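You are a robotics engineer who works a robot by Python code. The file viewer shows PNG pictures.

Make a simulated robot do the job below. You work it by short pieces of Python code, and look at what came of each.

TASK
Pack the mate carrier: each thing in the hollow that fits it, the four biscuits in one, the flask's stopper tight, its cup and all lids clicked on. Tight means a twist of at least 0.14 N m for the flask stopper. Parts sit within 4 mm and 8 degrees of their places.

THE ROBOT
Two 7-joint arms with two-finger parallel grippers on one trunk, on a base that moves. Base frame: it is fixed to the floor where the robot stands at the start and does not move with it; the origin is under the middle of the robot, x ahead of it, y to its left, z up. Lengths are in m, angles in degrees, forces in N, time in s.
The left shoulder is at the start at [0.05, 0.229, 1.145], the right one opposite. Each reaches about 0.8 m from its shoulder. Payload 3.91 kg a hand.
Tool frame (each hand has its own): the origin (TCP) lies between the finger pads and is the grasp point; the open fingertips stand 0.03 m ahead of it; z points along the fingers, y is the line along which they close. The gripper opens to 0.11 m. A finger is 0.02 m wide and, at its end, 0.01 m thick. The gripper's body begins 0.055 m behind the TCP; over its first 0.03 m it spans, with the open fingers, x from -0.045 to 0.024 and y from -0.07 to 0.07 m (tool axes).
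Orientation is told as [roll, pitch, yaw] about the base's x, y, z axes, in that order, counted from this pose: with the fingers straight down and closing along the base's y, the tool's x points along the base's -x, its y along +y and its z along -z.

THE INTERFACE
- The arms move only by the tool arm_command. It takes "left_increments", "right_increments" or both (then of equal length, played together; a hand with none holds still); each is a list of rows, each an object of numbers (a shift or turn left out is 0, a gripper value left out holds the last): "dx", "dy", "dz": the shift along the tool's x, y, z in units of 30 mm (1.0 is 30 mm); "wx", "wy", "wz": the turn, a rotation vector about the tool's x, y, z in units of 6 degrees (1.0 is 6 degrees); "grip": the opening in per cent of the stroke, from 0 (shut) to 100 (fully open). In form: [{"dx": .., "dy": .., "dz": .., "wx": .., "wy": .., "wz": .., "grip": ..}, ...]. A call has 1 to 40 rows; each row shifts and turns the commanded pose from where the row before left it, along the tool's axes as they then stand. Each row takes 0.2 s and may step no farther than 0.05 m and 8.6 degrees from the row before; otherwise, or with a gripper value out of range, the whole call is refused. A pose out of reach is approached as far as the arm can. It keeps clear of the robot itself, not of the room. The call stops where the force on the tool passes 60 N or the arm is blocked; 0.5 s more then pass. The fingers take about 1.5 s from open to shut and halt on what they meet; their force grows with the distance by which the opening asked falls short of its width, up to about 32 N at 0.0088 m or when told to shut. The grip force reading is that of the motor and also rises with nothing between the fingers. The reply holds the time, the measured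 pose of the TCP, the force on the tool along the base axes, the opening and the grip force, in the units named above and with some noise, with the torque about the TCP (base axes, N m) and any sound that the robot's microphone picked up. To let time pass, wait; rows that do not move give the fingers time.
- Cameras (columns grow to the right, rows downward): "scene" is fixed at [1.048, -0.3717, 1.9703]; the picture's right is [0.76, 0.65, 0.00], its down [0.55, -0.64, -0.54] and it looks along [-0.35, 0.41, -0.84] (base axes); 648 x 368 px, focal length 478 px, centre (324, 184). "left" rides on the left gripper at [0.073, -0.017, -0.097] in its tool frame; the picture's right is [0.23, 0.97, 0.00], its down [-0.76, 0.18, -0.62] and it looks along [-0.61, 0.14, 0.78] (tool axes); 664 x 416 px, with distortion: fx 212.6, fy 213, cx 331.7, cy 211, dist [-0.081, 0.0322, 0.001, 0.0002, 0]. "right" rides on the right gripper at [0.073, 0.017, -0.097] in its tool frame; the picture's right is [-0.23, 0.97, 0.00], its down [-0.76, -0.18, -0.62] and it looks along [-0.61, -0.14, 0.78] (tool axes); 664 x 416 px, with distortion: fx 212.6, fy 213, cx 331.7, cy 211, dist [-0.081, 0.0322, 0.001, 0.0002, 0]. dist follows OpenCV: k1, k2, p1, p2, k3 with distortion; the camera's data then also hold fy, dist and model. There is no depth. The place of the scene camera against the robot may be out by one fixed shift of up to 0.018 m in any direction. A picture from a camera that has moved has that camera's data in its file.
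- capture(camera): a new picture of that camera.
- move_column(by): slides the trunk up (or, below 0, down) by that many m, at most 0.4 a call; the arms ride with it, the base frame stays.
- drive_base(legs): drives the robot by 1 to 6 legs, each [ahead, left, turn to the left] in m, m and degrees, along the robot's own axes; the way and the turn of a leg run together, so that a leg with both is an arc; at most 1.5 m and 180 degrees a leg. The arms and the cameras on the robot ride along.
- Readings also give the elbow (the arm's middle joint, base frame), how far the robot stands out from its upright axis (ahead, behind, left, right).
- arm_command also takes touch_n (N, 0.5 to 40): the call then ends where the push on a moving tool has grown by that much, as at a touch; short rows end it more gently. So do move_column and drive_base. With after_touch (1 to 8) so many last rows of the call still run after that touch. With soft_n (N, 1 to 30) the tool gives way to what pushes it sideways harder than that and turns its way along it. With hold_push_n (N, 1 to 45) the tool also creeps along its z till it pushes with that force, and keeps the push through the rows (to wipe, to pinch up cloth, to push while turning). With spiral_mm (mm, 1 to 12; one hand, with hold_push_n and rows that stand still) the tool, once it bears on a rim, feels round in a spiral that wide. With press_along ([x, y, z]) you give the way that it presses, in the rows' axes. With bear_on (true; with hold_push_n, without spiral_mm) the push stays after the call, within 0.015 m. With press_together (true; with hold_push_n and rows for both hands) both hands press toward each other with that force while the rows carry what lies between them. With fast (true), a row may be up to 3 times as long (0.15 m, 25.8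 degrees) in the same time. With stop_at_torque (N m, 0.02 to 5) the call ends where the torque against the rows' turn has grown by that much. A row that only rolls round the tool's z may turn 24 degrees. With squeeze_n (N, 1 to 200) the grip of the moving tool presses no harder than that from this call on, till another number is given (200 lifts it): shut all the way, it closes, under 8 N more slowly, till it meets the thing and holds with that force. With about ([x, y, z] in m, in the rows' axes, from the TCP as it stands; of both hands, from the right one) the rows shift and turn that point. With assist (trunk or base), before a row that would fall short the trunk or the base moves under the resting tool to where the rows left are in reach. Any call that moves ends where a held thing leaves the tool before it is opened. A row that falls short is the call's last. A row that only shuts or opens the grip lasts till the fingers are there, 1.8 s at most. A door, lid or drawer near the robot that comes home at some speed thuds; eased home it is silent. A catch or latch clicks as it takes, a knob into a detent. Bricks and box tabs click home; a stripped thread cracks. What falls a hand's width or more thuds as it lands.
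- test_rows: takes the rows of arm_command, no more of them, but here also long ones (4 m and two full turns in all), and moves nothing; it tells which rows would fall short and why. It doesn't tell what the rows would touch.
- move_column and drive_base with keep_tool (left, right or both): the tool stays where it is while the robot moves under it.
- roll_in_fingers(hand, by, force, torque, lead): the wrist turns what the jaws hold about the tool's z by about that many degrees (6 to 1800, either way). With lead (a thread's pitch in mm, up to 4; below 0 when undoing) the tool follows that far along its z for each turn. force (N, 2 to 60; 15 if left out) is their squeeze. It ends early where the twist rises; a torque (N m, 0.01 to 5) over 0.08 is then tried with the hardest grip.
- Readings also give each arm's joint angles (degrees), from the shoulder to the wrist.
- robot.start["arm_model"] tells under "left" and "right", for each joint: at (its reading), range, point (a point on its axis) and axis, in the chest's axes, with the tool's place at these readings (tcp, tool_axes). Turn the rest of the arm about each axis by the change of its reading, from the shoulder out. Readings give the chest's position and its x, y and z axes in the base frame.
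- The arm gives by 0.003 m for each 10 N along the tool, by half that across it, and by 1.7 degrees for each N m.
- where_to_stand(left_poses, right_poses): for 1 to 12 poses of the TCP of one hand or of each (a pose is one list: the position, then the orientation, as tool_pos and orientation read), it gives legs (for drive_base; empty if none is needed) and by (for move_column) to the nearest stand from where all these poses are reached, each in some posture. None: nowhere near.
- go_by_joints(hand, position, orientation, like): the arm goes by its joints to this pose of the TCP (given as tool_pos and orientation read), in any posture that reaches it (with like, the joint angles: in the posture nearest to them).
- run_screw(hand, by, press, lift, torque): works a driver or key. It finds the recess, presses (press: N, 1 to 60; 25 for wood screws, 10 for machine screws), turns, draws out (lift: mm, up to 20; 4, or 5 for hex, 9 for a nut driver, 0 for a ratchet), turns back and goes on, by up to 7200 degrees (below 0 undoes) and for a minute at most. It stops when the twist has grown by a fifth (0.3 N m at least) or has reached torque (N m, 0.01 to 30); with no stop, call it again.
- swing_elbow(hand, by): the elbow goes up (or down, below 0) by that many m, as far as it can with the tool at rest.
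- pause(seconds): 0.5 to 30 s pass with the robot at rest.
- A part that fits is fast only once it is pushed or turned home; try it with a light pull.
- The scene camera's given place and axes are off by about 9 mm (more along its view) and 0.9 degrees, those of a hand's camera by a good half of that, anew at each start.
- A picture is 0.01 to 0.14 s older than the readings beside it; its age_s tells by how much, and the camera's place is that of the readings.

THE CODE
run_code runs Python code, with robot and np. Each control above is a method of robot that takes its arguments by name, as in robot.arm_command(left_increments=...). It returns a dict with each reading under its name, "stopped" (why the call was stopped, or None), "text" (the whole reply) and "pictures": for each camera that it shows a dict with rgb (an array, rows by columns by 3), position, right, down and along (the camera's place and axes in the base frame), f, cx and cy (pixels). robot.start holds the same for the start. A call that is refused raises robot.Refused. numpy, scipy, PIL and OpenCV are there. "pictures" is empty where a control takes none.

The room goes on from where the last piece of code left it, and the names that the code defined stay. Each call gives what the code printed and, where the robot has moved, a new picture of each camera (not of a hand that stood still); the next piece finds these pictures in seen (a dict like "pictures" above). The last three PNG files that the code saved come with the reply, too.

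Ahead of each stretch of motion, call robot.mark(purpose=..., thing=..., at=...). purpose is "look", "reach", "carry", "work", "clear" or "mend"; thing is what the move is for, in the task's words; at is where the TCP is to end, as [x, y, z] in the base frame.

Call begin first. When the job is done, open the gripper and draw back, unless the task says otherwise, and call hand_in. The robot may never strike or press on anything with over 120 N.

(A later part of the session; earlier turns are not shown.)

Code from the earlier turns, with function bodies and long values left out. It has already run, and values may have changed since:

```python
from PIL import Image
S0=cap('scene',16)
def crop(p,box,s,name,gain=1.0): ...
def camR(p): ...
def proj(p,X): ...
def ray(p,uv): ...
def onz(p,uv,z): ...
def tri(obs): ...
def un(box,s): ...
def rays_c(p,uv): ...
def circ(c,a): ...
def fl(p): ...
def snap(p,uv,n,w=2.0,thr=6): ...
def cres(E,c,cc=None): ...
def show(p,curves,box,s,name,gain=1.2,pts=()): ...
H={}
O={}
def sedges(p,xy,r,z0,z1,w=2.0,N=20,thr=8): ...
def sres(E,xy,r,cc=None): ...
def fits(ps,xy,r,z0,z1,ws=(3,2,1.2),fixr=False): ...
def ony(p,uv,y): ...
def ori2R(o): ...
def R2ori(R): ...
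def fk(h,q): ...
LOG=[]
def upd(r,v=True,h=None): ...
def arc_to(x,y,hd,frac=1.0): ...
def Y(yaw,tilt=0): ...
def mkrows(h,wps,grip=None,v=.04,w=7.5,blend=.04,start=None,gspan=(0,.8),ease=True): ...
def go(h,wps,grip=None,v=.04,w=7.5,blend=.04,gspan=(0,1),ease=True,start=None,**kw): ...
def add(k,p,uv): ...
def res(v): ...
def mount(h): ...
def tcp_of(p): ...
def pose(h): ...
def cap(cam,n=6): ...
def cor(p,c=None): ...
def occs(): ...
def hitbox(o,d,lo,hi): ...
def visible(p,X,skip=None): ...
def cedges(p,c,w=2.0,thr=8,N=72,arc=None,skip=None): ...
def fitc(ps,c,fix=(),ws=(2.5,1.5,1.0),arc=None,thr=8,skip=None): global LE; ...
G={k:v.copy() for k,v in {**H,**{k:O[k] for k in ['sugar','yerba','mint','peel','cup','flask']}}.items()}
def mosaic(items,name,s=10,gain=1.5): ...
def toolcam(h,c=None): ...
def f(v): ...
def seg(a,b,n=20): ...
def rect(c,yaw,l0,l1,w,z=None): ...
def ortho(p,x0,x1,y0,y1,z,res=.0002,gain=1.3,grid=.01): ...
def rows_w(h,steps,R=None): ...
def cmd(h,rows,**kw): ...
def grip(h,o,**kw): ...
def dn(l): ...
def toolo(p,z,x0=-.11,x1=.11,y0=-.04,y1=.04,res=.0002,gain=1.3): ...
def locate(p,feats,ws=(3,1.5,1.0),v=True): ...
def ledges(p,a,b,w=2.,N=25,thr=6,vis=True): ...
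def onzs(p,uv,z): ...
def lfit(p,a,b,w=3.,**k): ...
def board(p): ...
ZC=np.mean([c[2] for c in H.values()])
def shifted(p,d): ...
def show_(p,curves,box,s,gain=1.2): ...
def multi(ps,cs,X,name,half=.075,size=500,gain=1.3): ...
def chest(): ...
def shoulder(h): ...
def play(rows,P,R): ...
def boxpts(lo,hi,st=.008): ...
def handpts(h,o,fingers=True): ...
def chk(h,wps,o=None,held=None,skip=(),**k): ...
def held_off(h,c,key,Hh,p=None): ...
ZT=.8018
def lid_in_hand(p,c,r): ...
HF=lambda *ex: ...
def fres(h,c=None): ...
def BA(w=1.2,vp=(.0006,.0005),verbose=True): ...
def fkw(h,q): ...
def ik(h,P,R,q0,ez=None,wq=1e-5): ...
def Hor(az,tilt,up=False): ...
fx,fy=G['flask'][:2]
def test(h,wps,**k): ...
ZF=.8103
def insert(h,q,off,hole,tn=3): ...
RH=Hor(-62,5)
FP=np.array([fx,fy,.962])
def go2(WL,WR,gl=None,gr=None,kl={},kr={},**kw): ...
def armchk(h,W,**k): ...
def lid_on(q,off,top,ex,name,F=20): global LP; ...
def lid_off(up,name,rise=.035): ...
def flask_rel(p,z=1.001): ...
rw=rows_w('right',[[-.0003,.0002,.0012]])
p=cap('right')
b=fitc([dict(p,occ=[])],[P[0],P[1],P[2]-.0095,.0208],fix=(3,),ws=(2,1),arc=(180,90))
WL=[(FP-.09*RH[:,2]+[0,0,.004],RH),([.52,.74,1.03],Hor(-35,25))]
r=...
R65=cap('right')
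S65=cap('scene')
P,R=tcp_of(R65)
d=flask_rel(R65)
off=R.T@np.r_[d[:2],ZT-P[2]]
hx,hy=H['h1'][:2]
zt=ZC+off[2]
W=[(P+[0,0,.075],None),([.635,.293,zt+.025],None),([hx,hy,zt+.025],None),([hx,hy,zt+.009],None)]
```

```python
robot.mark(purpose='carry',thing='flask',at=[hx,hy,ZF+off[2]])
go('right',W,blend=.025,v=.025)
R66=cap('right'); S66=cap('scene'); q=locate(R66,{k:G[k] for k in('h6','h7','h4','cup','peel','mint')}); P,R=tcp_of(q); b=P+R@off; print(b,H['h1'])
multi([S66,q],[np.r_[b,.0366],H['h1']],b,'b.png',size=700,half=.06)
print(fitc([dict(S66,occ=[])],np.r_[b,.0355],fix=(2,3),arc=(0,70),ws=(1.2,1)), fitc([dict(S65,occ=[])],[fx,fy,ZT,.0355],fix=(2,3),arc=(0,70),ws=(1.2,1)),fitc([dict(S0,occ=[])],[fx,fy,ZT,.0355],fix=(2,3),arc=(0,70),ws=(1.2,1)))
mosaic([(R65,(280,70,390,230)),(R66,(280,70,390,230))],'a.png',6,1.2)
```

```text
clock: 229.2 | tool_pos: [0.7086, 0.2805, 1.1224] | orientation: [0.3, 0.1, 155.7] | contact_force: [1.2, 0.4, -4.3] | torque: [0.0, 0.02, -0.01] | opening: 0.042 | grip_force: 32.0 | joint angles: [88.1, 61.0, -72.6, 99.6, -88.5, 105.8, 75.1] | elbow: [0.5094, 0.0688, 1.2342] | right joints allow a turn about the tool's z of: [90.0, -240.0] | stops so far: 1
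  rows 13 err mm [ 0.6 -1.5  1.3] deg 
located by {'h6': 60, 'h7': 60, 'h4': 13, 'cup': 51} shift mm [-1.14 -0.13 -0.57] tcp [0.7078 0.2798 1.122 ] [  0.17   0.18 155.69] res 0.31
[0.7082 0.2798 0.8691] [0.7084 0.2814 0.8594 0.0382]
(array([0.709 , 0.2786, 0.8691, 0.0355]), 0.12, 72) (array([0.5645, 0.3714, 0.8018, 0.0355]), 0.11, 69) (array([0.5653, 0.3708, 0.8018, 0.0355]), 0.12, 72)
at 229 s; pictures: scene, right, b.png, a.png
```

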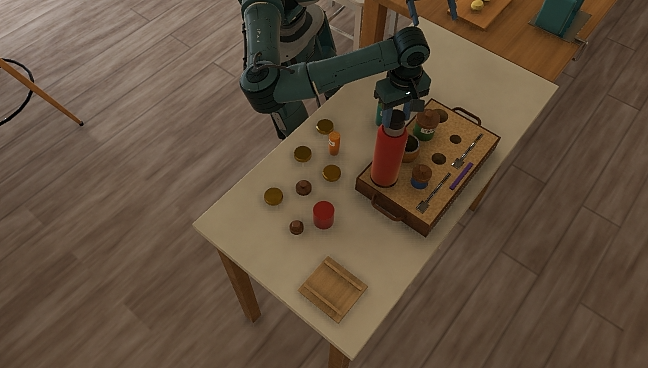

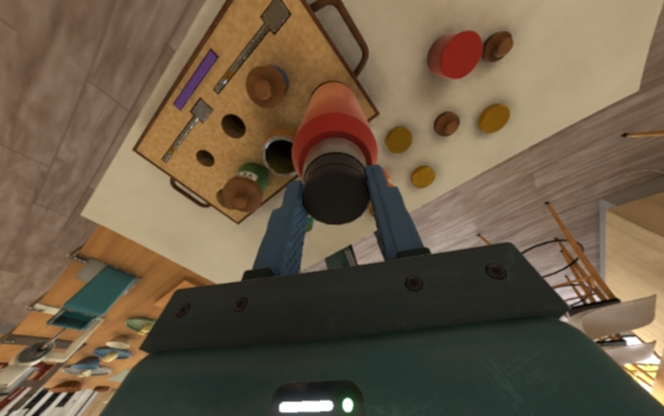

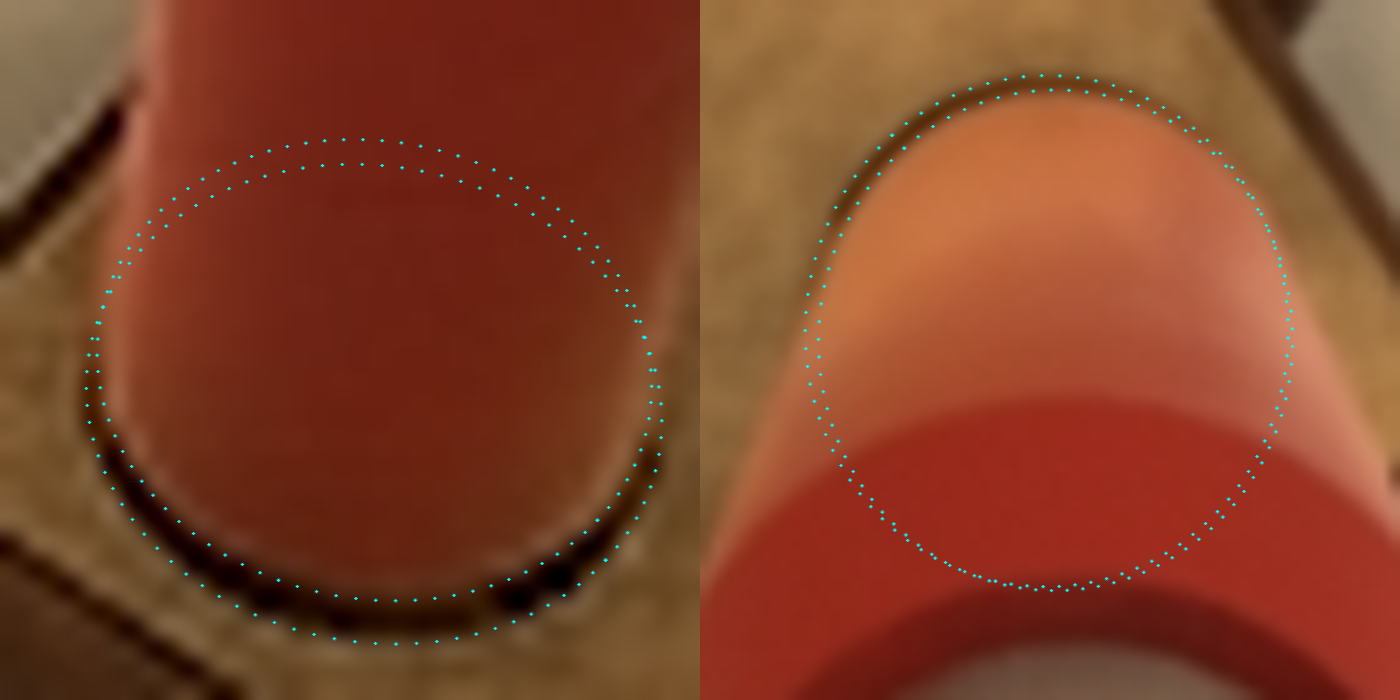

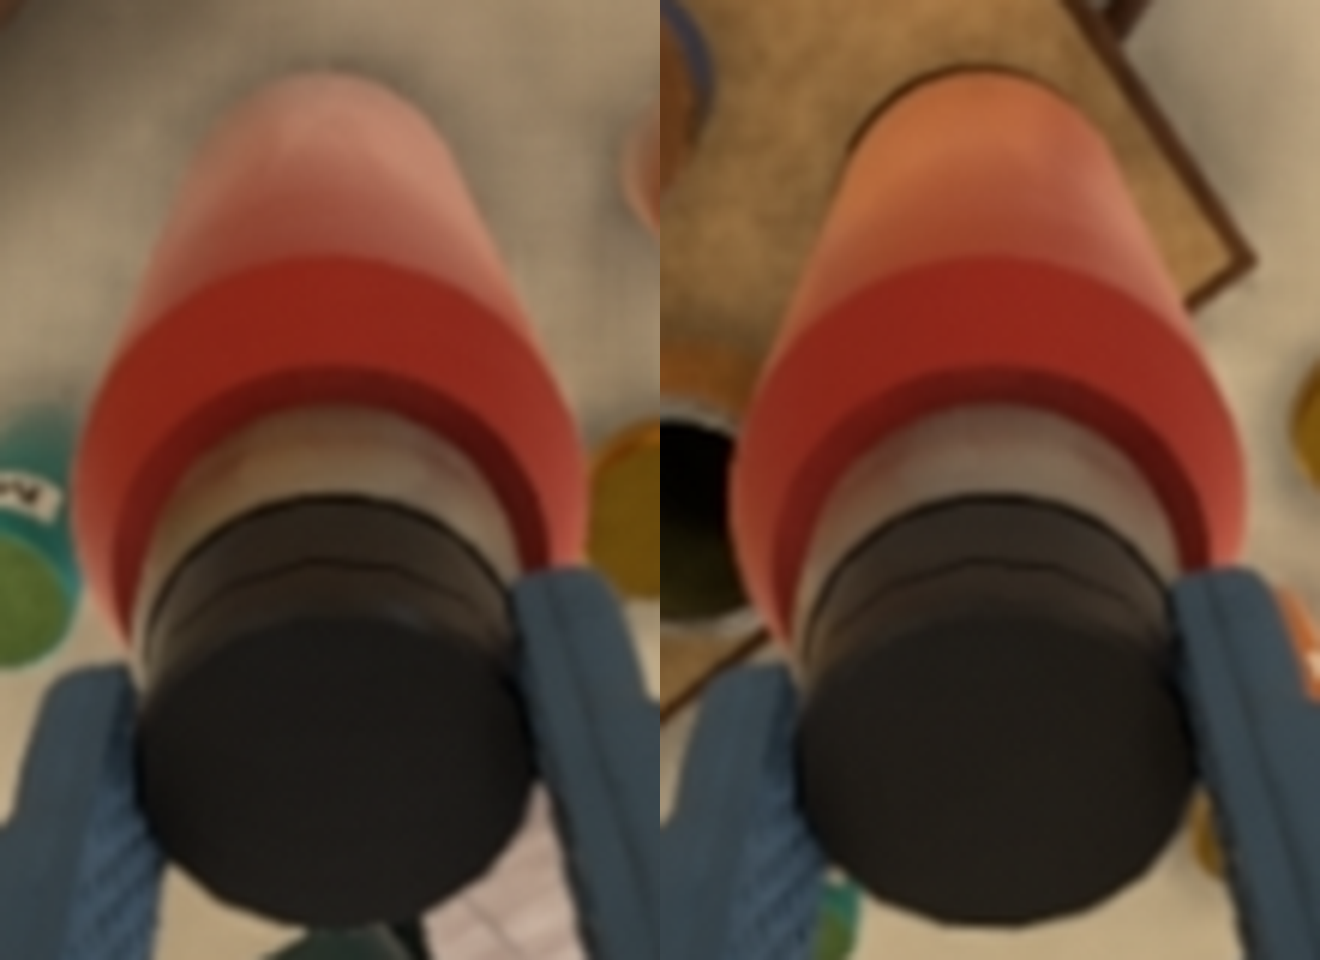

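```python
off=np.array([-.0002,-.0003,.2529])
r=insert('right',q,off,'h1',tn=5)
R67=cap('right'); q=locate(R67,{k:G[k] for k in('h6','h7','h4','cup')}); P,R=tcp_of(q); print(P+R@off)
```

```text
corr [0.2126 2.2432] gap 9.731524800306701
clock: 234.6 | tool_pos: [0.7086, 0.2826, 1.0649] | orientation: [0.2, 0.1, 155.7] | contact_force: [-0.1, 0.1, -4.0] | torque: [0.01, 0.02, 0.0] | opening: 0.042 | grip_force: 32.1 | joint angles: [81.5, 62.1, -74.8, 101.4, -92.5, 98.4, 75.1] | elbow: [0.5058, 0.0663, 1.2122] | right joints allow a turn about the tool's z of: [90.0, -240.0] | a touch in row 23; it went on from row 27 | stops so far: 1
  cam-tcp [0.7091 0.2828 1.0637] [  0.2    0.09 155.73]
located by {'h6': 60, 'h7': 60, 'cup': 46} shift mm [-0.76 -0.47 -0.34] tcp [0.7083 0.2824 1.0634] [  0.19   0.08 155.71] res 0.27
[0.7082 0.2819 0.8105]
at 235 s; pictures: scene, right
```

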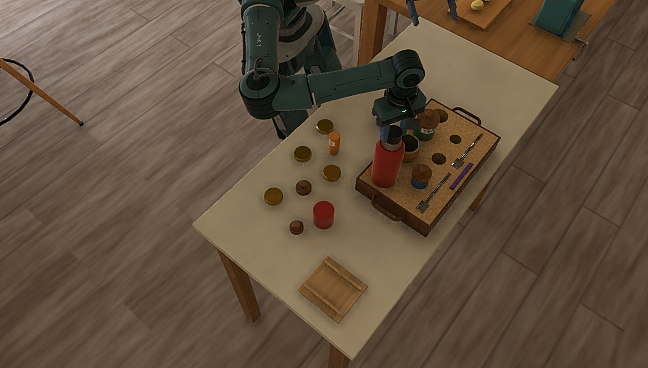

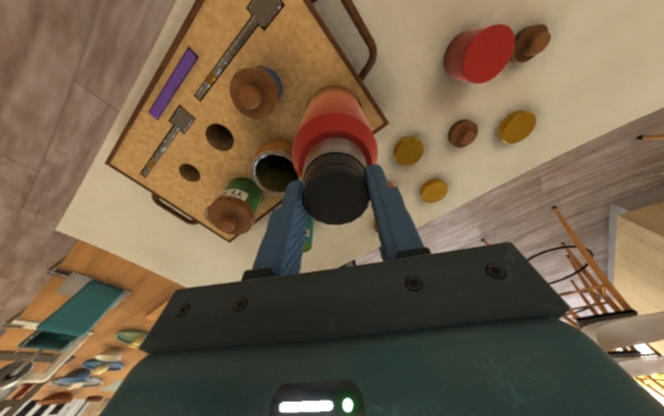

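```python
robot.mark(purpose='clear',thing='flask',at=[.708,.282,1.10])
cmd('right',rows_w('right',dn([.6]))+[{'grip':68.}]+rows_w('right',dn([-7,-12,-11,-6])))
O['flask']=np.r_[H['h1'][:2],1.054,.0208]
R68=cap('right'); q=locate(R68,{k:G[k] for k in('h6','h7','h4','cup')}); P,R=tcp_of(q)
st_=fitc([dict(q,occ=[])],O['flask'],fix=(3,),arc=(180,100)); print(st_); d=flask_rel(q,1.009); FS=P+d; print(FS)
cx_,cy_=O['cup'][:2]
W=[([.68,.17,1.09],Y(157)),([cx_,cy_,.96],Y(160)),([cx_,cy_,.898],Y(160))]
robot.mark(purpose='reach',thing='flask cup',at=[cx_,cy_,.858])
if chk('right',W,o=.075) and armchk('right',W+[([cx_,cy_,.858],None)]) and test('right',W):
    go('right',W)
    R69=cap('right'); P,R=tcp_of(R69)
    a=fitc([R69],[cx_,cy_,ZT,.028],fix=(2,),skip='cup',arc=(0,60),ws=(4,2,1)); print(a)
    b=fitc([R69],O['cup'],fix=(2,),skip='cup',ws=(4,2,1),arc=(180,100)); print(b,P)
    multi([q,R69],[a[0],b[0],st_[0],np.r_[FS,.0289]],b[0][:3],'a.png',size=700,half=.05,gain=1.4)
```

```text
clock: 236.6 | tool_pos: [0.7082, 0.283, 1.0997] | orientation: [0.3, 0.1, 155.7] | contact_force: [0.9, -0.4, 0.0] | torque: [0.02, -0.02, 0.01] | opening: 0.0748 | grip_force: 0.1 | joint angles: [85.0, 61.3, -72.7, 100.3, -90.2, 103.3, 75.2] | elbow: [0.5089, 0.0718, 1.2216] | right joints allow a turn about the tool's z of: [90.0, -240.0] | stops so far: 1
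  cam-tcp [0.7098 0.2812 1.0987] [  0.27   0.12 155.69]
located by {'h6': 60, 'h7': 60, 'cup': 52} shift mm [-1.28  1.04  0.99] tcp [0.7085 0.2823 1.0997] [  0.25   0.11 155.7 ] res 0.43
(array([0.7089, 0.2813, 1.0549, 0.0208]), 0.12, 71)
shoulder (array([0.7079, 0.2819, 1.009 , 0.0289]), 0.11, 72) [ -0.6119  -0.3719 -90.6808]
[0.7079 0.2819 1.009 ]
reach 0.405..0.434 {'cup': 16, 'flask': 11}
arm-flask clearance 0.109 [ 48.  82. -77.  93. -98.  62.  44.] [0.4049 0.0035 1.1934]
11 every row is in reach
clock: 239.3 | tool_pos: [0.6511, 0.096, 0.8992] | orientation: [-0.2, -0.2, 159.9] | contact_force: [-0.4, -0.6, 0.3] | torque: [-0.03, -0.02, 0.04] | opening: 0.0748 | grip_force: 0.0 | joint angles: [59.5, 85.8, -83.7, 97.2, -95.3, 66.4, 44.6] | elbow: [0.3944, -0.0028, 1.2125] | right joints allow a turn about the tool's z of: [120.0, -210.0] | stops so far: 1
  rows 11 err mm [-1.8  1.7  0.3] deg [ 0.18  0.03 -0.08]
(array([0.6535, 0.093 , 0.8018, 0.0279]), 0.11, 63)
(array([0.6525, 0.0937, 0.8557, 0.0284]), 0.12, 72) [0.6506 0.0947 0.8983]
at 239 s; pictures: scene, right, a.png
```

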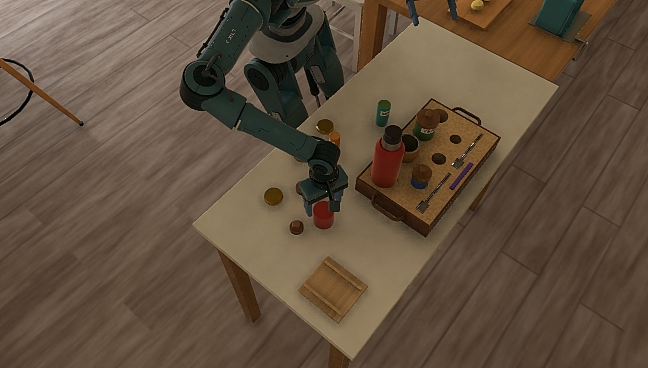

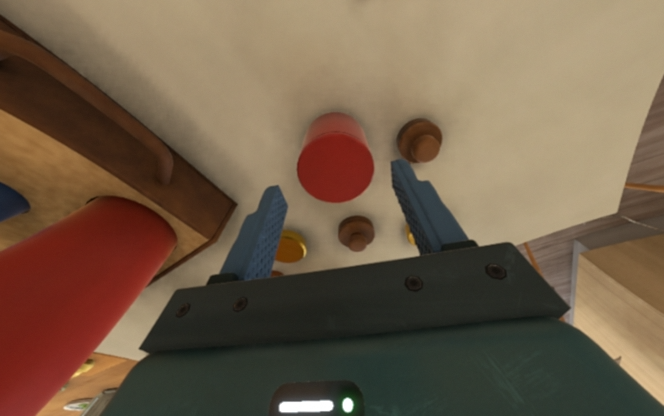

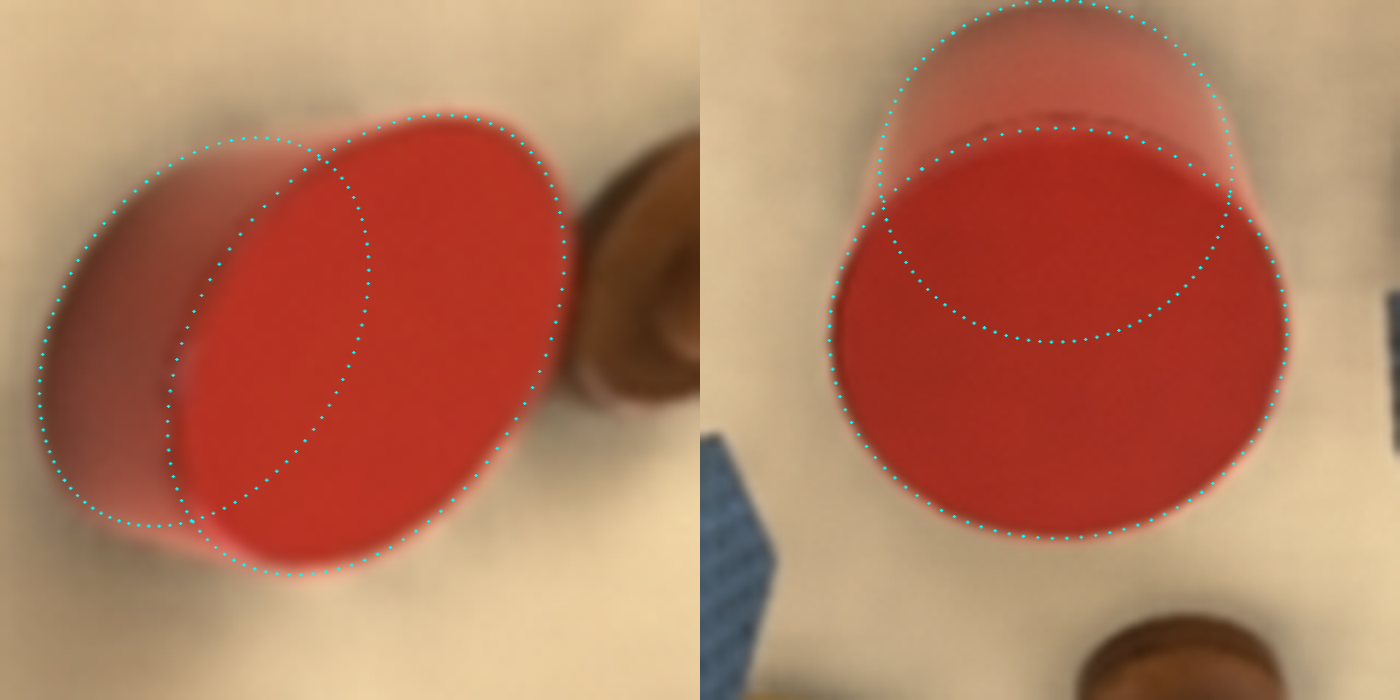

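```python
go('right',[([.6526,.0936,.858],Y(160))],v=.018)
r=grip('right',0,squeeze_n=30)
R70=cap('right'); P,R=tcp_of(R70); p=dict(R70,occ=[])
b=fitc([p],[P[0],P[1],.8557,.0284],fix=(3,),ws=(3,2,1),arc=(180,110)); print(b,R.T@(b[0][:3]-P))
a=fitc([p],[P[0],P[1],b[0][2]-.054,.0284],fix=(2,3),arc=(0,60),ws=(2,1)); off=R.T@(a[0][:3]-P); print(a,off)
multi([R70],[a[0],b[0]],b[0][:3]-[0,0,.015],'a.png',size=700,half=.05,gain=1.4)
O.pop('cup'); T=np.array([.7083,.2817]); zt=1.0545+off[2]
W=[(P+[0,0,.12],None),([.675,.17,zt+.03],Y(157)),([T[0],T[1],zt+.03],Y(156)),([T[0],T[1],zt+.01],None)]
robot.mark(purpose='carry',thing='flask cup',at=[T[0],T[1],1.009+off[2]])
if chk('right',W,held=(.0285,off[2]),blend=.035) and test('right',W) and .05<r['right_opening']<.06:
    go('right',W,blend=.035,v=.035)
    R71=cap('right'); S71=cap('scene'); q=locate(R71,{k:G[k] for k in('h6','h7','h4')}); P,R=tcp_of(q); bb=P+R@off; print(bb,T)
    multi([S71,q],[np.r_[bb,.0284],np.r_[T,1.009,.0289],np.r_[T,.996,.0366]],bb-[0,0,.02],'b.png',size=700,half=.06)
```

```text
clock: 240.7 | tool_pos: [0.6523, 0.0947, 0.8597] | orientation: [0.1, 0.2, 159.9] | contact_force: [-0.1, 0.8, -0.4] | torque: [0.01, 0.04, 0.01] | opening: 0.0748 | grip_force: 0.0 | joint angles: [55.7, 82.1, -85.7, 92.9, -97.0, 60.6, 44.8] | elbow: [0.4068, 0.0062, 1.1969] | right joints allow a turn about the tool's z of: [120.0, -210.0] | stops so far: 1
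  rows 5 err mm [-0.2  1.6  0.2] deg [-0.09 -0.19 -0.07]
clock: 241.9 | tool_pos: [0.6523, 0.0946, 0.8597] | orientation: [0.1, 0.2, 159.9] | contact_force: [0.6, -0.2, 0.5] | mean force: [-0.07, 0.2, -0.17] | torque: [-0.01, 0.01, 0.0] | opening: 0.0558 | grip_force: 31.5 | joint angles: [55.7, 82.1, -85.6, 92.9, -97.0, 60.6, 44.8] | elbow: [0.4084, 0.0059, 1.1966] | right joints allow a turn about the tool's z of: [120.0, -210.0] | stops so far: 1
  cam-tcp [0.6524 0.0951 0.8582] [  0.04   0.21 159.93]
(array([0.6538, 0.0948, 0.8585, 0.0284]), 0.12, 45) [ 0.0014 -0.0001 -0.0002]
(array([0.6534, 0.0946, 0.8045, 0.0284]), 0.1, 68) [0.0009 0.0001 0.0538]
reach 0.403..0.446 {'kn': 28, 'Lp': 29, 'flask': 11}
13 every row is in reach
clock: 245.3 | tool_pos: [0.7093, 0.281, 1.1197] | orientation: [0.0, -0.1, 155.8] | contact_force: [0.8, 0.0, -0.5] | torque: [0.02, 0.0, -0.01] | opening: 0.0558 | grip_force: 31.9 | joint angles: [84.7, 60.6, -68.9, 99.4, -89.9, 106.7, 74.7] | elbow: [0.5111, 0.0736, 1.2239] | right joints allow a turn about the tool's z of: [90.0, -240.0] | stops so far: 1
  rows 15 err mm [ 0.8 -1.5  1.7] deg [ 0.08 -0.04 -0.22]
located by {'h6': 60, 'h7': 60, 'h4': 13} shift mm [-0.61 -1.78 -1.14] tcp [0.7085 0.2784 1.1188] [ -0.07   0.01 155.78] res 0.22
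[0.7093 0.278  1.065 ] [0.7083 0.2817]
at 245 s; pictures: scene, right, a.png, b.png
```

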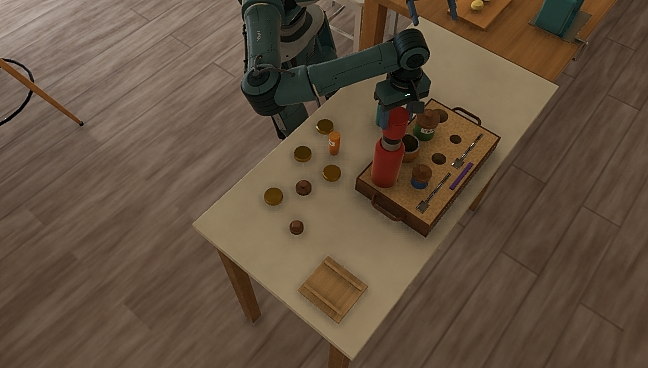

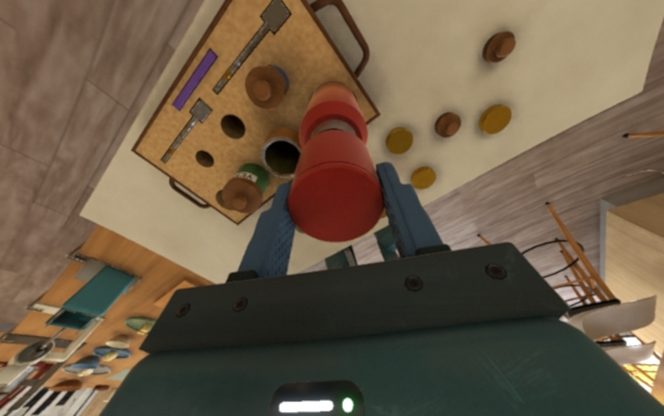

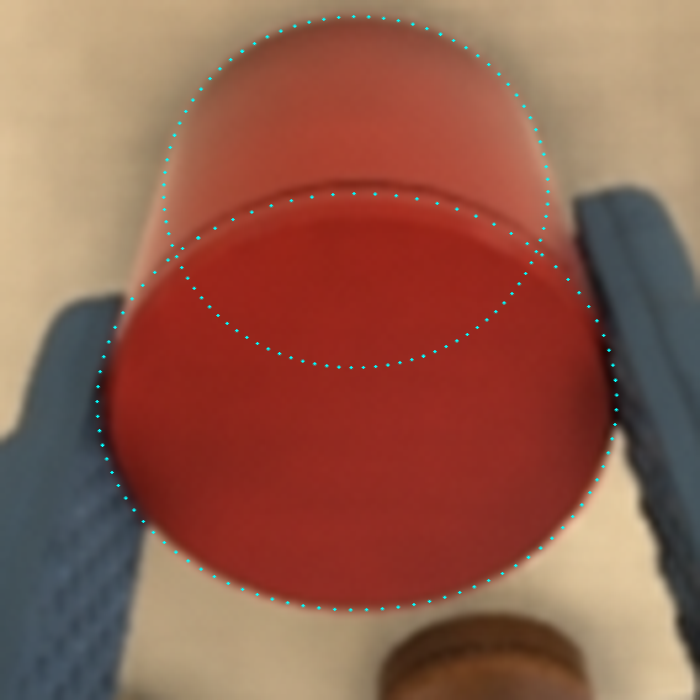

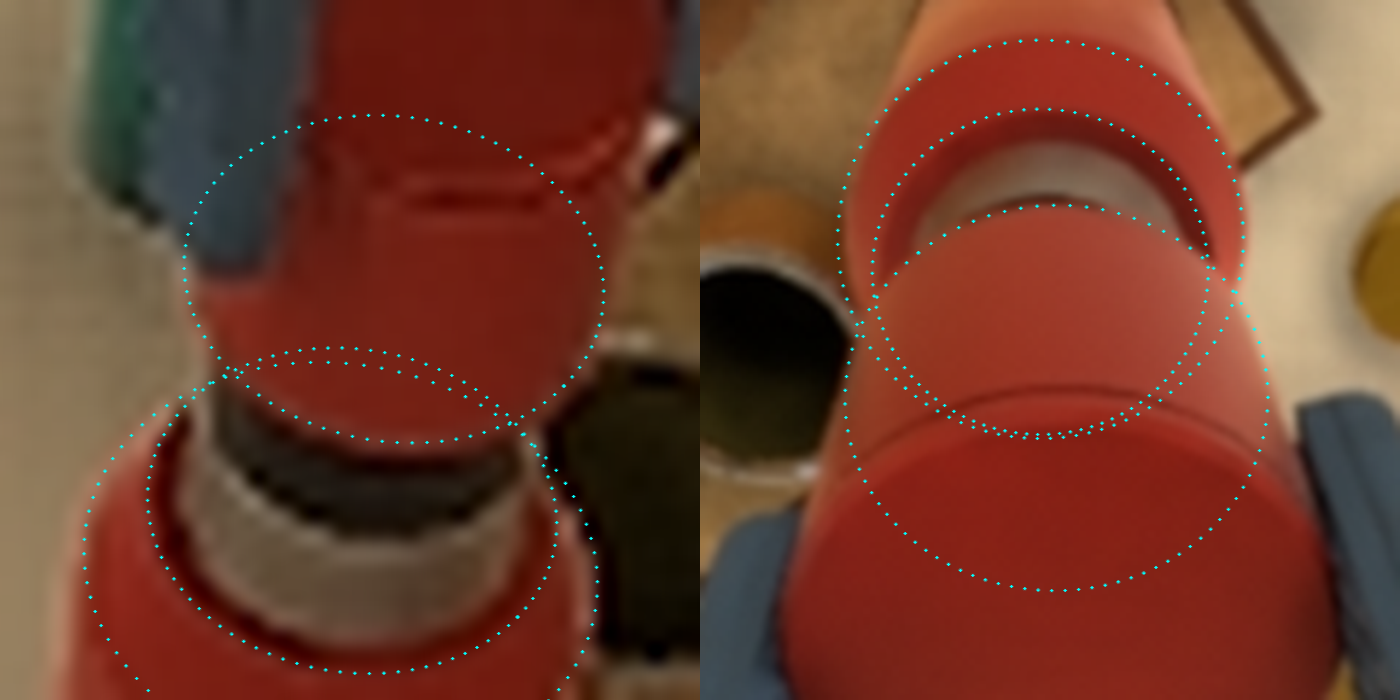

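```python
P,R=tcp_of(R70); a=fitc([p],[P[0],P[1],P[2]-.0565,.0284],fix=(2,3),arc=(0,60),ws=(2,1)); off=R.T@(a[0][:3]-P); print(off)
d=flask_rel(q,1.009); P,R=tcp_of(q); d=d-R@off; print(d*1000)
P0,_=pose('right')
go('right',[(P0+[d[0],d[1],-.005],None),(P0+[d[0],d[1],-.024],None)],v=.01,blend=.003)
R72=cap('right'); q=locate(R72,{k:G[k] for k in('h6','h7','h4')}); P,R=tcp_of(q); d=flask_rel(q,1.009)-R@off; print(d*1000); bb=P+R@off
multi([cap('scene'),q],[np.r_[bb,.0284],np.r_[bb+d,.0289]],bb-[0,0,.01],'b.png',size=700,half=.06)
```

```text
[ 0.0001 -0.0001  0.0565]
shoulder (array([0.7073, 0.2809, 1.009 , 0.0289]), 0.01, 72) [  -1.1268    2.5571 -109.7699]
[ -1.2714   2.4761 -53.2693]
clock: 246.6 | tool_pos: [0.7066, 0.2844, 1.0953] | orientation: [0.1, -0.2, 155.8] | contact_force: [0.1, -0.4, -0.2] | torque: [0.0, 0.01, 0.02] | opening: 0.0558 | grip_force: 32.3 | joint angles: [83.2, 61.4, -71.5, 100.8, -90.9, 103.0, 75.2] | elbow: [0.5059, 0.0683, 1.2178] | right joints allow a turn about the tool's z of: [90.0, -240.0] | stops so far: 1
  rows 5 err mm [-1.3 -0.3 -2.4] deg 
located by {'h6': 60, 'h7': 60} shift mm [ 0.27 -0.36  0.47] tcp [0.7068 0.282  1.094 ] [  0.03  -0.03 155.93] res 0.18
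shoulder (array([0.7077, 0.281 , 1.009 , 0.0289]), 0.06, 72) [  0.9155  -0.9881 -85.0057]
[  0.8492  -0.9927 -28.505 ]
at 247 s; pictures: scene, right, b.png
```

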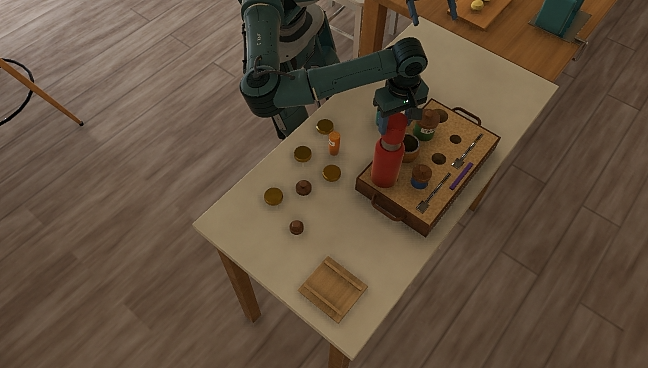

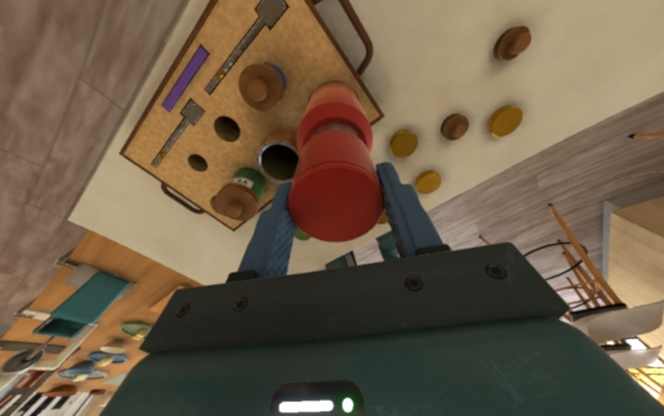

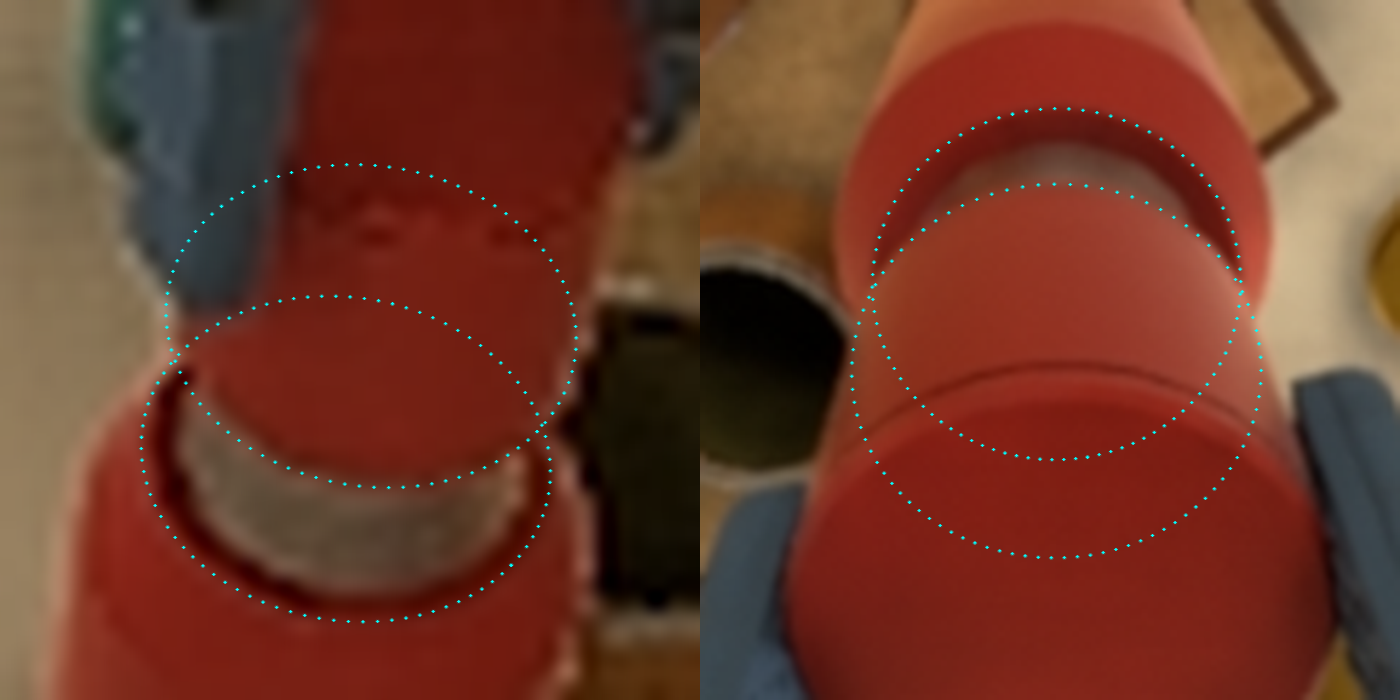

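```python
r=cmd('right',rows_w('right',[[d[0],d[1]*.8,-.002]]+dn([1.5]*4+[3]*5+[1.5]+[1]*10)),touch_n=3)
R73=cap('right'); q=locate(R73,{k:G[k] for k in('h6','h7','h4')}); P,R=tcp_of(q); bb=P+R@off; print(bb)
multi([cap('scene'),q,cap('left')],[],bb,'b.png',size=520,half=.06)
```

```text
clock: 250.6 | tool_pos: [0.7085, 0.2826, 1.0671] | orientation: [0.1, 0.0, 155.8] | contact_force: [0.5, 0.6, -2.3] | torque: [-0.07, -0.1, 0.02] | opening: 0.0558 | grip_force: 31.6 | joint angles: [80.0, 62.0, -72.6, 101.5, -93.1, 99.4, 74.9] | elbow: [0.505, 0.0655, 1.2094] | right joints allow a turn about the tool's z of: [90.0, -240.0] | heard: snap | stops so far: 1 | stopped in row 17 (right hand): the force on the tool changed by as much as was asked; the commanded pose now lies on the row's line, as far along as the tool got
  cam-tcp [0.7082 0.2831 1.0654] [  0.04   0.14 155.9 ]
located by {'h6': 60, 'h7': 60} shift mm [-0.66 -1.75  0.05] tcp [0.7075 0.2813 1.0655] [  0.05   0.14 155.9 ] res 0.15
[0.7078 0.2812 1.009 ]
at 251 s; pictures: scene, right, b.png
```

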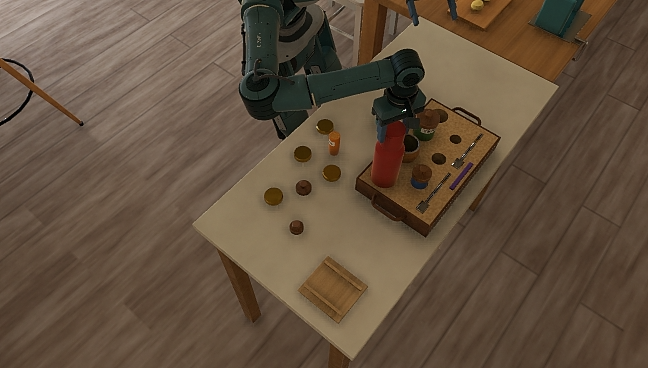

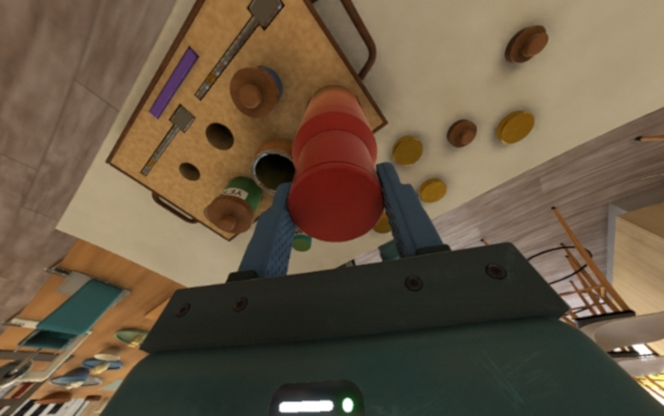

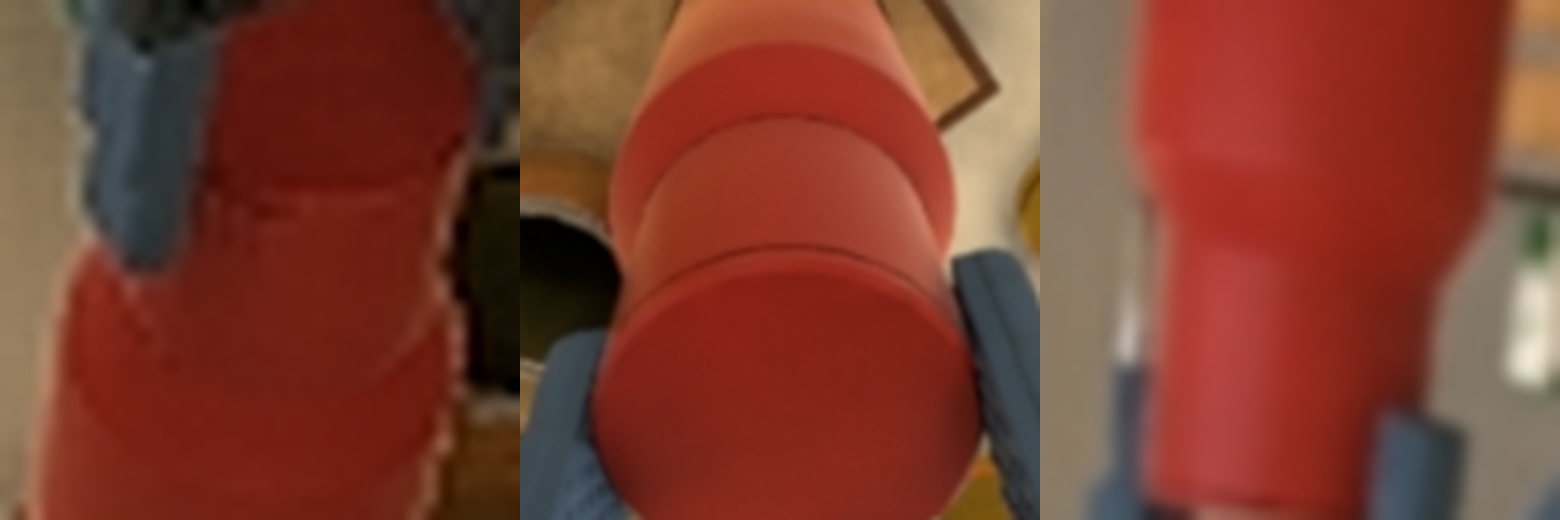

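```python
import inspect
print(O); print(H); print(G)
print(pose('right'))
```

```text
{'mint': array([0.5632, 0.4708, 0.8854, 0.0183]), 'peel': array([0.5246, 0.2878, 0.8792, 0.0155]), 'B1': array([0.4474, 0.3393, 0.8127, 0.026 ]), 'B2': array([0.4653, 0.2171, 0.8122, 0.026 ]), 'B3': array([0.5723, 0.2216, 0.812 , 0.026 ]), 'B4': array([0.5013, 0.0556, 0.8125, 0.026 ]), 'Lm': array([0.5449, 0.1318, 0.812 , 0.022 ]), 'Lp': array([0.6143, 0.0264, 0.812 , 0.0185]), 'gourd': array([0.7053, 0.3838, 0.906 , 0.033 ]), 'sugar': array([0.7909, 0.3311, 0.921 , 0.026 ]), 'yerba': array([0.703 , 0.4783, 0.944 , 0.033 ]), 'flask': array([0.7084, 0.2814, 1.054 , 0.0208])}
{'h1': array([0.7084, 0.2814, 0.8594, 0.0382]), 'h2': array([0.7055, 0.3834, 0.8594, 0.0348]), 'h3': array([0.703 , 0.4783, 0.8595, 0.0312]), 'h4': array([0.7006, 0.5634, 0.8594, 0.0276]), 'h5': array([0.791 , 0.3307, 0.8595, 0.0241]), 'h6': array([0.7882, 0.4306, 0.8594, 0.0207]), 'h7': array([0.7857, 0.5206, 0.8593, 0.0172])}
{'h1': array([0.7084, 0.2814, 0.8594, 0.0382]), 'h2': array([0.7055, 0.3834, 0.8594, 0.0348]), 'h3': array([0.703 , 0.4783, 0.8595, 0.0312]), 'h4': array([0.7006, 0.5634, 0.8594, 0.0276]), 'h5': array([0.791 , 0.3307, 0.8595, 0.0241]), 'h6': array([0.7882, 0.4306, 0.8594, 0.0207]), 'h7': array([0.7857, 0.5206, 0.8593, 0.0172]), 'sugar': array([0.4258, 0.1359, 0.8929, 0.0214]), 'yerba': array([0.4463, 0.466 , 0.9173, 0.0294]), 'mint': array([0.5632, 0.4708, 0.8854, 0.0183]), 'peel': array([0.5246, 0.2878, 0.8792, 0.0155]), 'cup': array([0.6524, 0.093 , 0.8557, 0.0283]), 'flask': array([0.5655, 0.3706, 1.0382, 0.0132])}
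(array([0.7082, 0.2831, 1.0654]), array([[ 0.9128, -0.4084,  0.0019],
       [-0.4084, -0.9128, -0.0016],
       [ 0.0024,  0.0007, -1.    ]]))
at 251 s; pictures: none, as the robot has not moved
```

```python
pl0=cap('left'); pr0=cap('right'); ps0=cap('scene')
Image.fromarray(pl0['rgb'].astype(np.uint8)).resize((1328,832),Image.LANCZOS).save('a.png')
Image.fromarray(ps0['rgb'].astype(np.uint8)).resize((1296,736),Image.LANCZOS).save('b.png')
print(LOG[-1]['text']); print(LOG[-2]['text'])
```

```text
clock: 250.6
left_tool_pos: [0.5208, 0.7398, 1.0304]
left_orientation: [-0.5, -65.0, -34.8]
left_contact_force: [-0.4, -0.6, -0.4]
left_torque: [0.03, -0.02, 0.0]
left_opening: 0.1104
left_grip_force: 0.0
left_joint angles: [45.8, 81.9, -75.9, 140.5, 16.1, -16.9, 51.5]
left_elbow: [0.1765, 1.0443, 1.1915]
right_tool_pos: [0.7085, 0.2826, 1.0671]
right_orientation: [0.1, 0.0, 155.8]
right_contact_force: [0.5, 0.6, -2.3]
right_torque: [-0.07, -0.1, 0.02]
right_opening: 0.0558
right_grip_force: 31.6
right_joint angles: [80.0, 62.0, -72.6, 101.5, -93.1, 99.4, 74.9]
right_elbow: [0.505, 0.0655, 1.2094]
right joints allow a turn about the tool's z of: [90.0, -240.0]
trunk travel left (down, up): [-0.452, 0.051]
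robot x, y, heading: [0.1961, 0.5042, 11.9]
stands out: [0.528, 0.295, 0.595, 0.561]
chest position: [0.1941, 0.5048, 1.2312]
chest axes: [[0.9774, 0.2113, -0.0001], [-0.2113, 0.9774, 0.0], [0.0001, 0.0, 1.0]]
heard: snap
stops so far: 1
stopped in row 17 (right hand): the force on the tool changed by as much as was asked; the commanded pose now lies on the row's line, as far along as the tool got
clock: 246.6
left_tool_pos: [0.5208, 0.7398, 1.0304]
left_orientation: [-0.4, -65.0, -34.9]
left_contact_force: [0.8, -0.7, -0.7]
left_torque: [-0.01, -0.04, 0.02]
left_opening: 0.1104
left_grip_force: 0.0
left_joint angles: [45.7, 81.9, -75.8, 140.4, 16.1, -16.9, 51.5]
left_elbow: [0.1765, 1.0443, 1.1915]
right_tool_pos: [0.7066, 0.2844, 1.0953]
right_orientation: [0.1, -0.2, 155.8]
right_contact_force: [0.1, -0.4, -0.2]
right_torque: [0.0, 0.01, 0.02]
right_opening: 0.0558
right_grip_force: 32.3
right_joint angles: [83.2, 61.4, -71.5, 100.8, -90.9, 103.0, 75.2]
right_elbow: [0.5059, 0.0683, 1.2178]
right joints allow a turn about the tool's z of: [90.0, -240.0]
trunk travel left (down, up): [-0.451, 0.052]
robot x, y, heading: [0.1961, 0.5042, 11.9]
stands out: [0.528, 0.295, 0.595, 0.56]
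chest position: [0.194, 0.5048, 1.2313]
chest axes: [[0.9774, 0.2113, 0.0], [-0.2113, 0.9774, 0.0], [0.0, 0.0, 1.0]]
stops so far: 1
at 251 s; pictures: a.png, b.png
```

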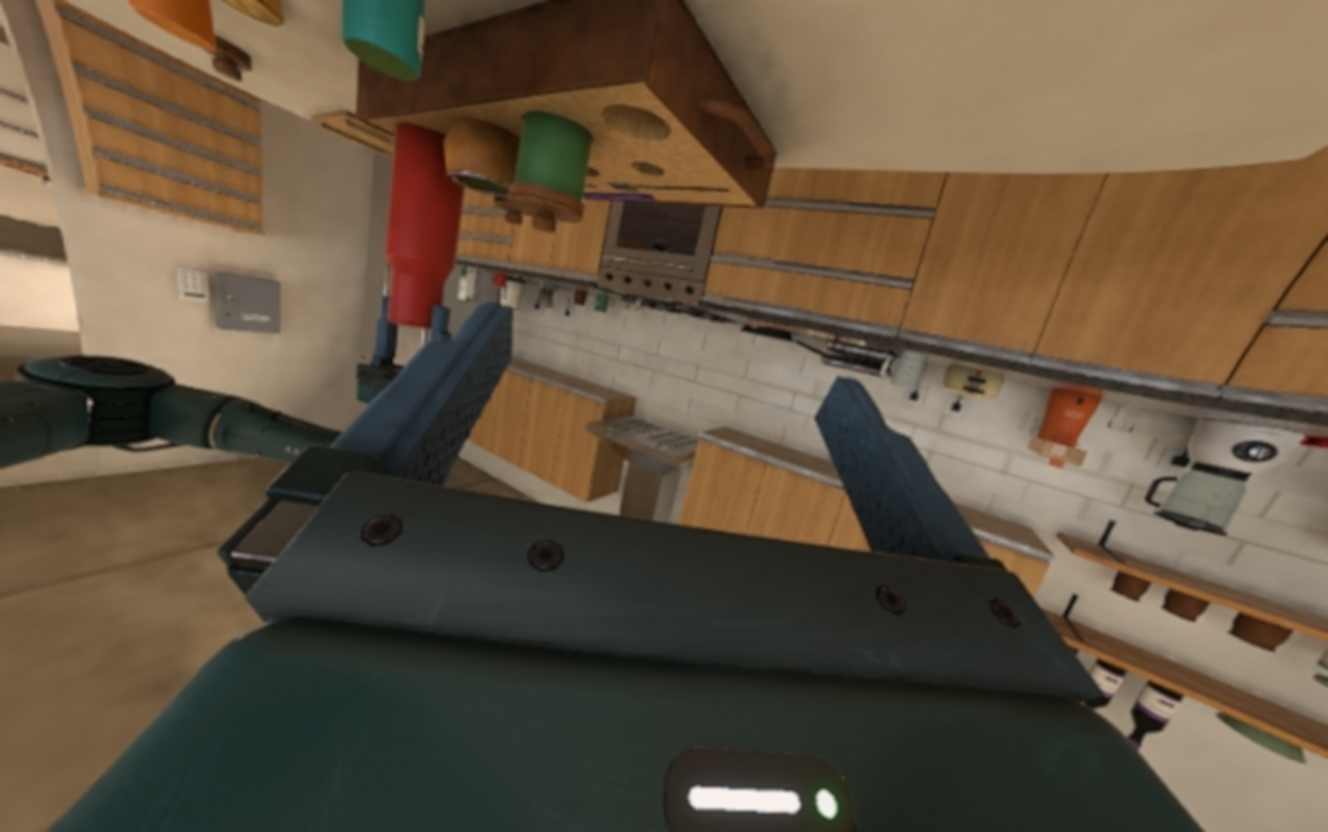

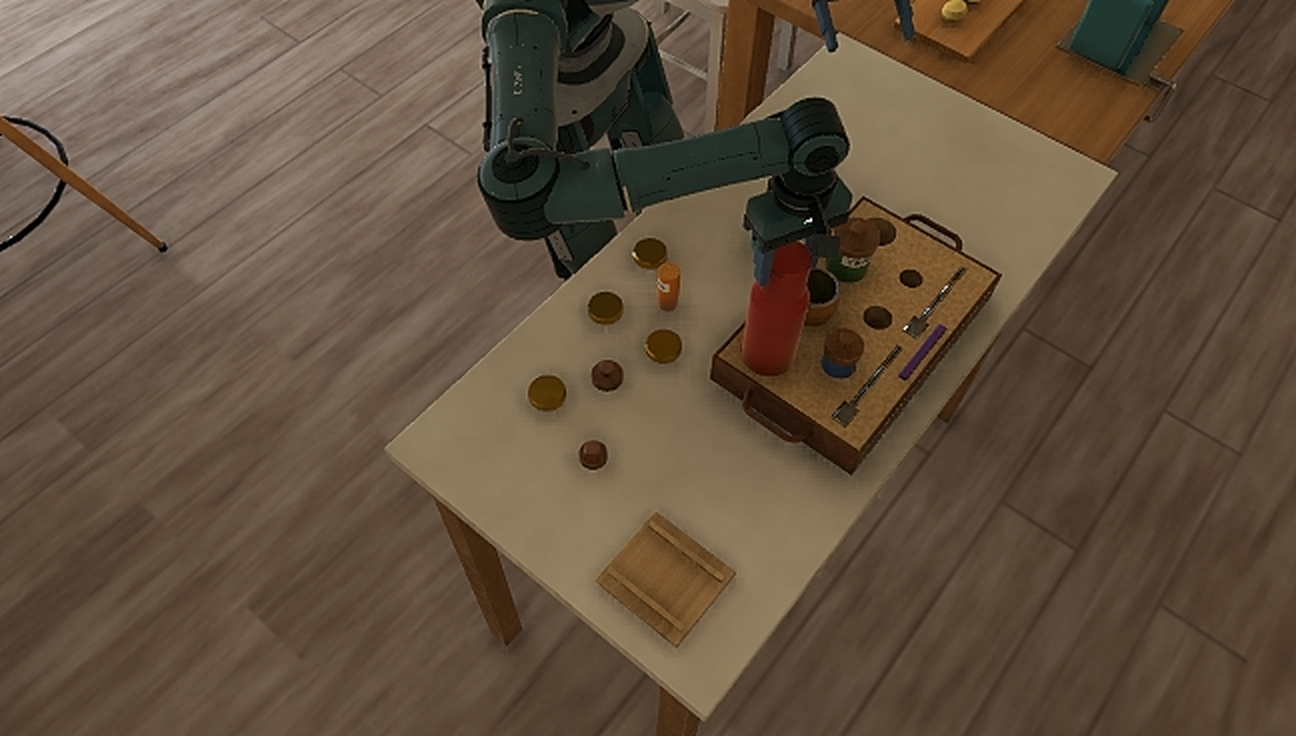

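```python
P,R=pose('right')
robot.mark(purpose='work',thing="flask's cup",at=(P+[0,0,.005]).tolist())
r=cmd('right',rows_w('right',dn([-2,-2.5,-1.5]))+[{}]*3)
pl1=cap('left'); pr1=cap('right')
mosaic([(pl0,(165,45,255,195)),(pl1,(165,45,255,195))],'a.png',s=6)
try:
    q0=locate(pr0,HF('h1','h2','h3','h5')); q1=locate(pr1,HF('h1','h2','h3','h5'))
except Exception as e: print(e)
```

```text
clock: 251.8 | tool_pos: [0.7077, 0.2825, 1.0714] | orientation: [0.0, -0.1, 155.8] | contact_force: [-0.7, 0.7, -4.8] | mean force: [0.05, 0.03, -4.68] | torque: [0.0, 0.0, 0.02] | opening: 0.0558 | grip_force: 31.7 | joint angles: [80.5, 61.8, -72.2, 101.2, -92.6, 100.1, 74.8] | elbow: [0.509, 0.0643, 1.2105] | right joints allow a turn about the tool's z of: [90.0, -240.0] | stops so far: 1
  cam-tcp [0.7082 0.2829 1.0712] [  0.09   0.06 155.92]
located by {'h6': 60, 'h7': 60} shift mm [-0.65 -1.84  0.13] tcp [0.7075 0.2812 1.0655] [  0.05   0.14 155.9 ] res 0.17
located by {'h6': 60, 'h7': 60} shift mm [-0.35 -1.24  0.51] tcp [0.7079 0.2817 1.0717] [  0.09   0.06 155.93] res 0.13
at 252 s; pictures: scene, right, a.png
```

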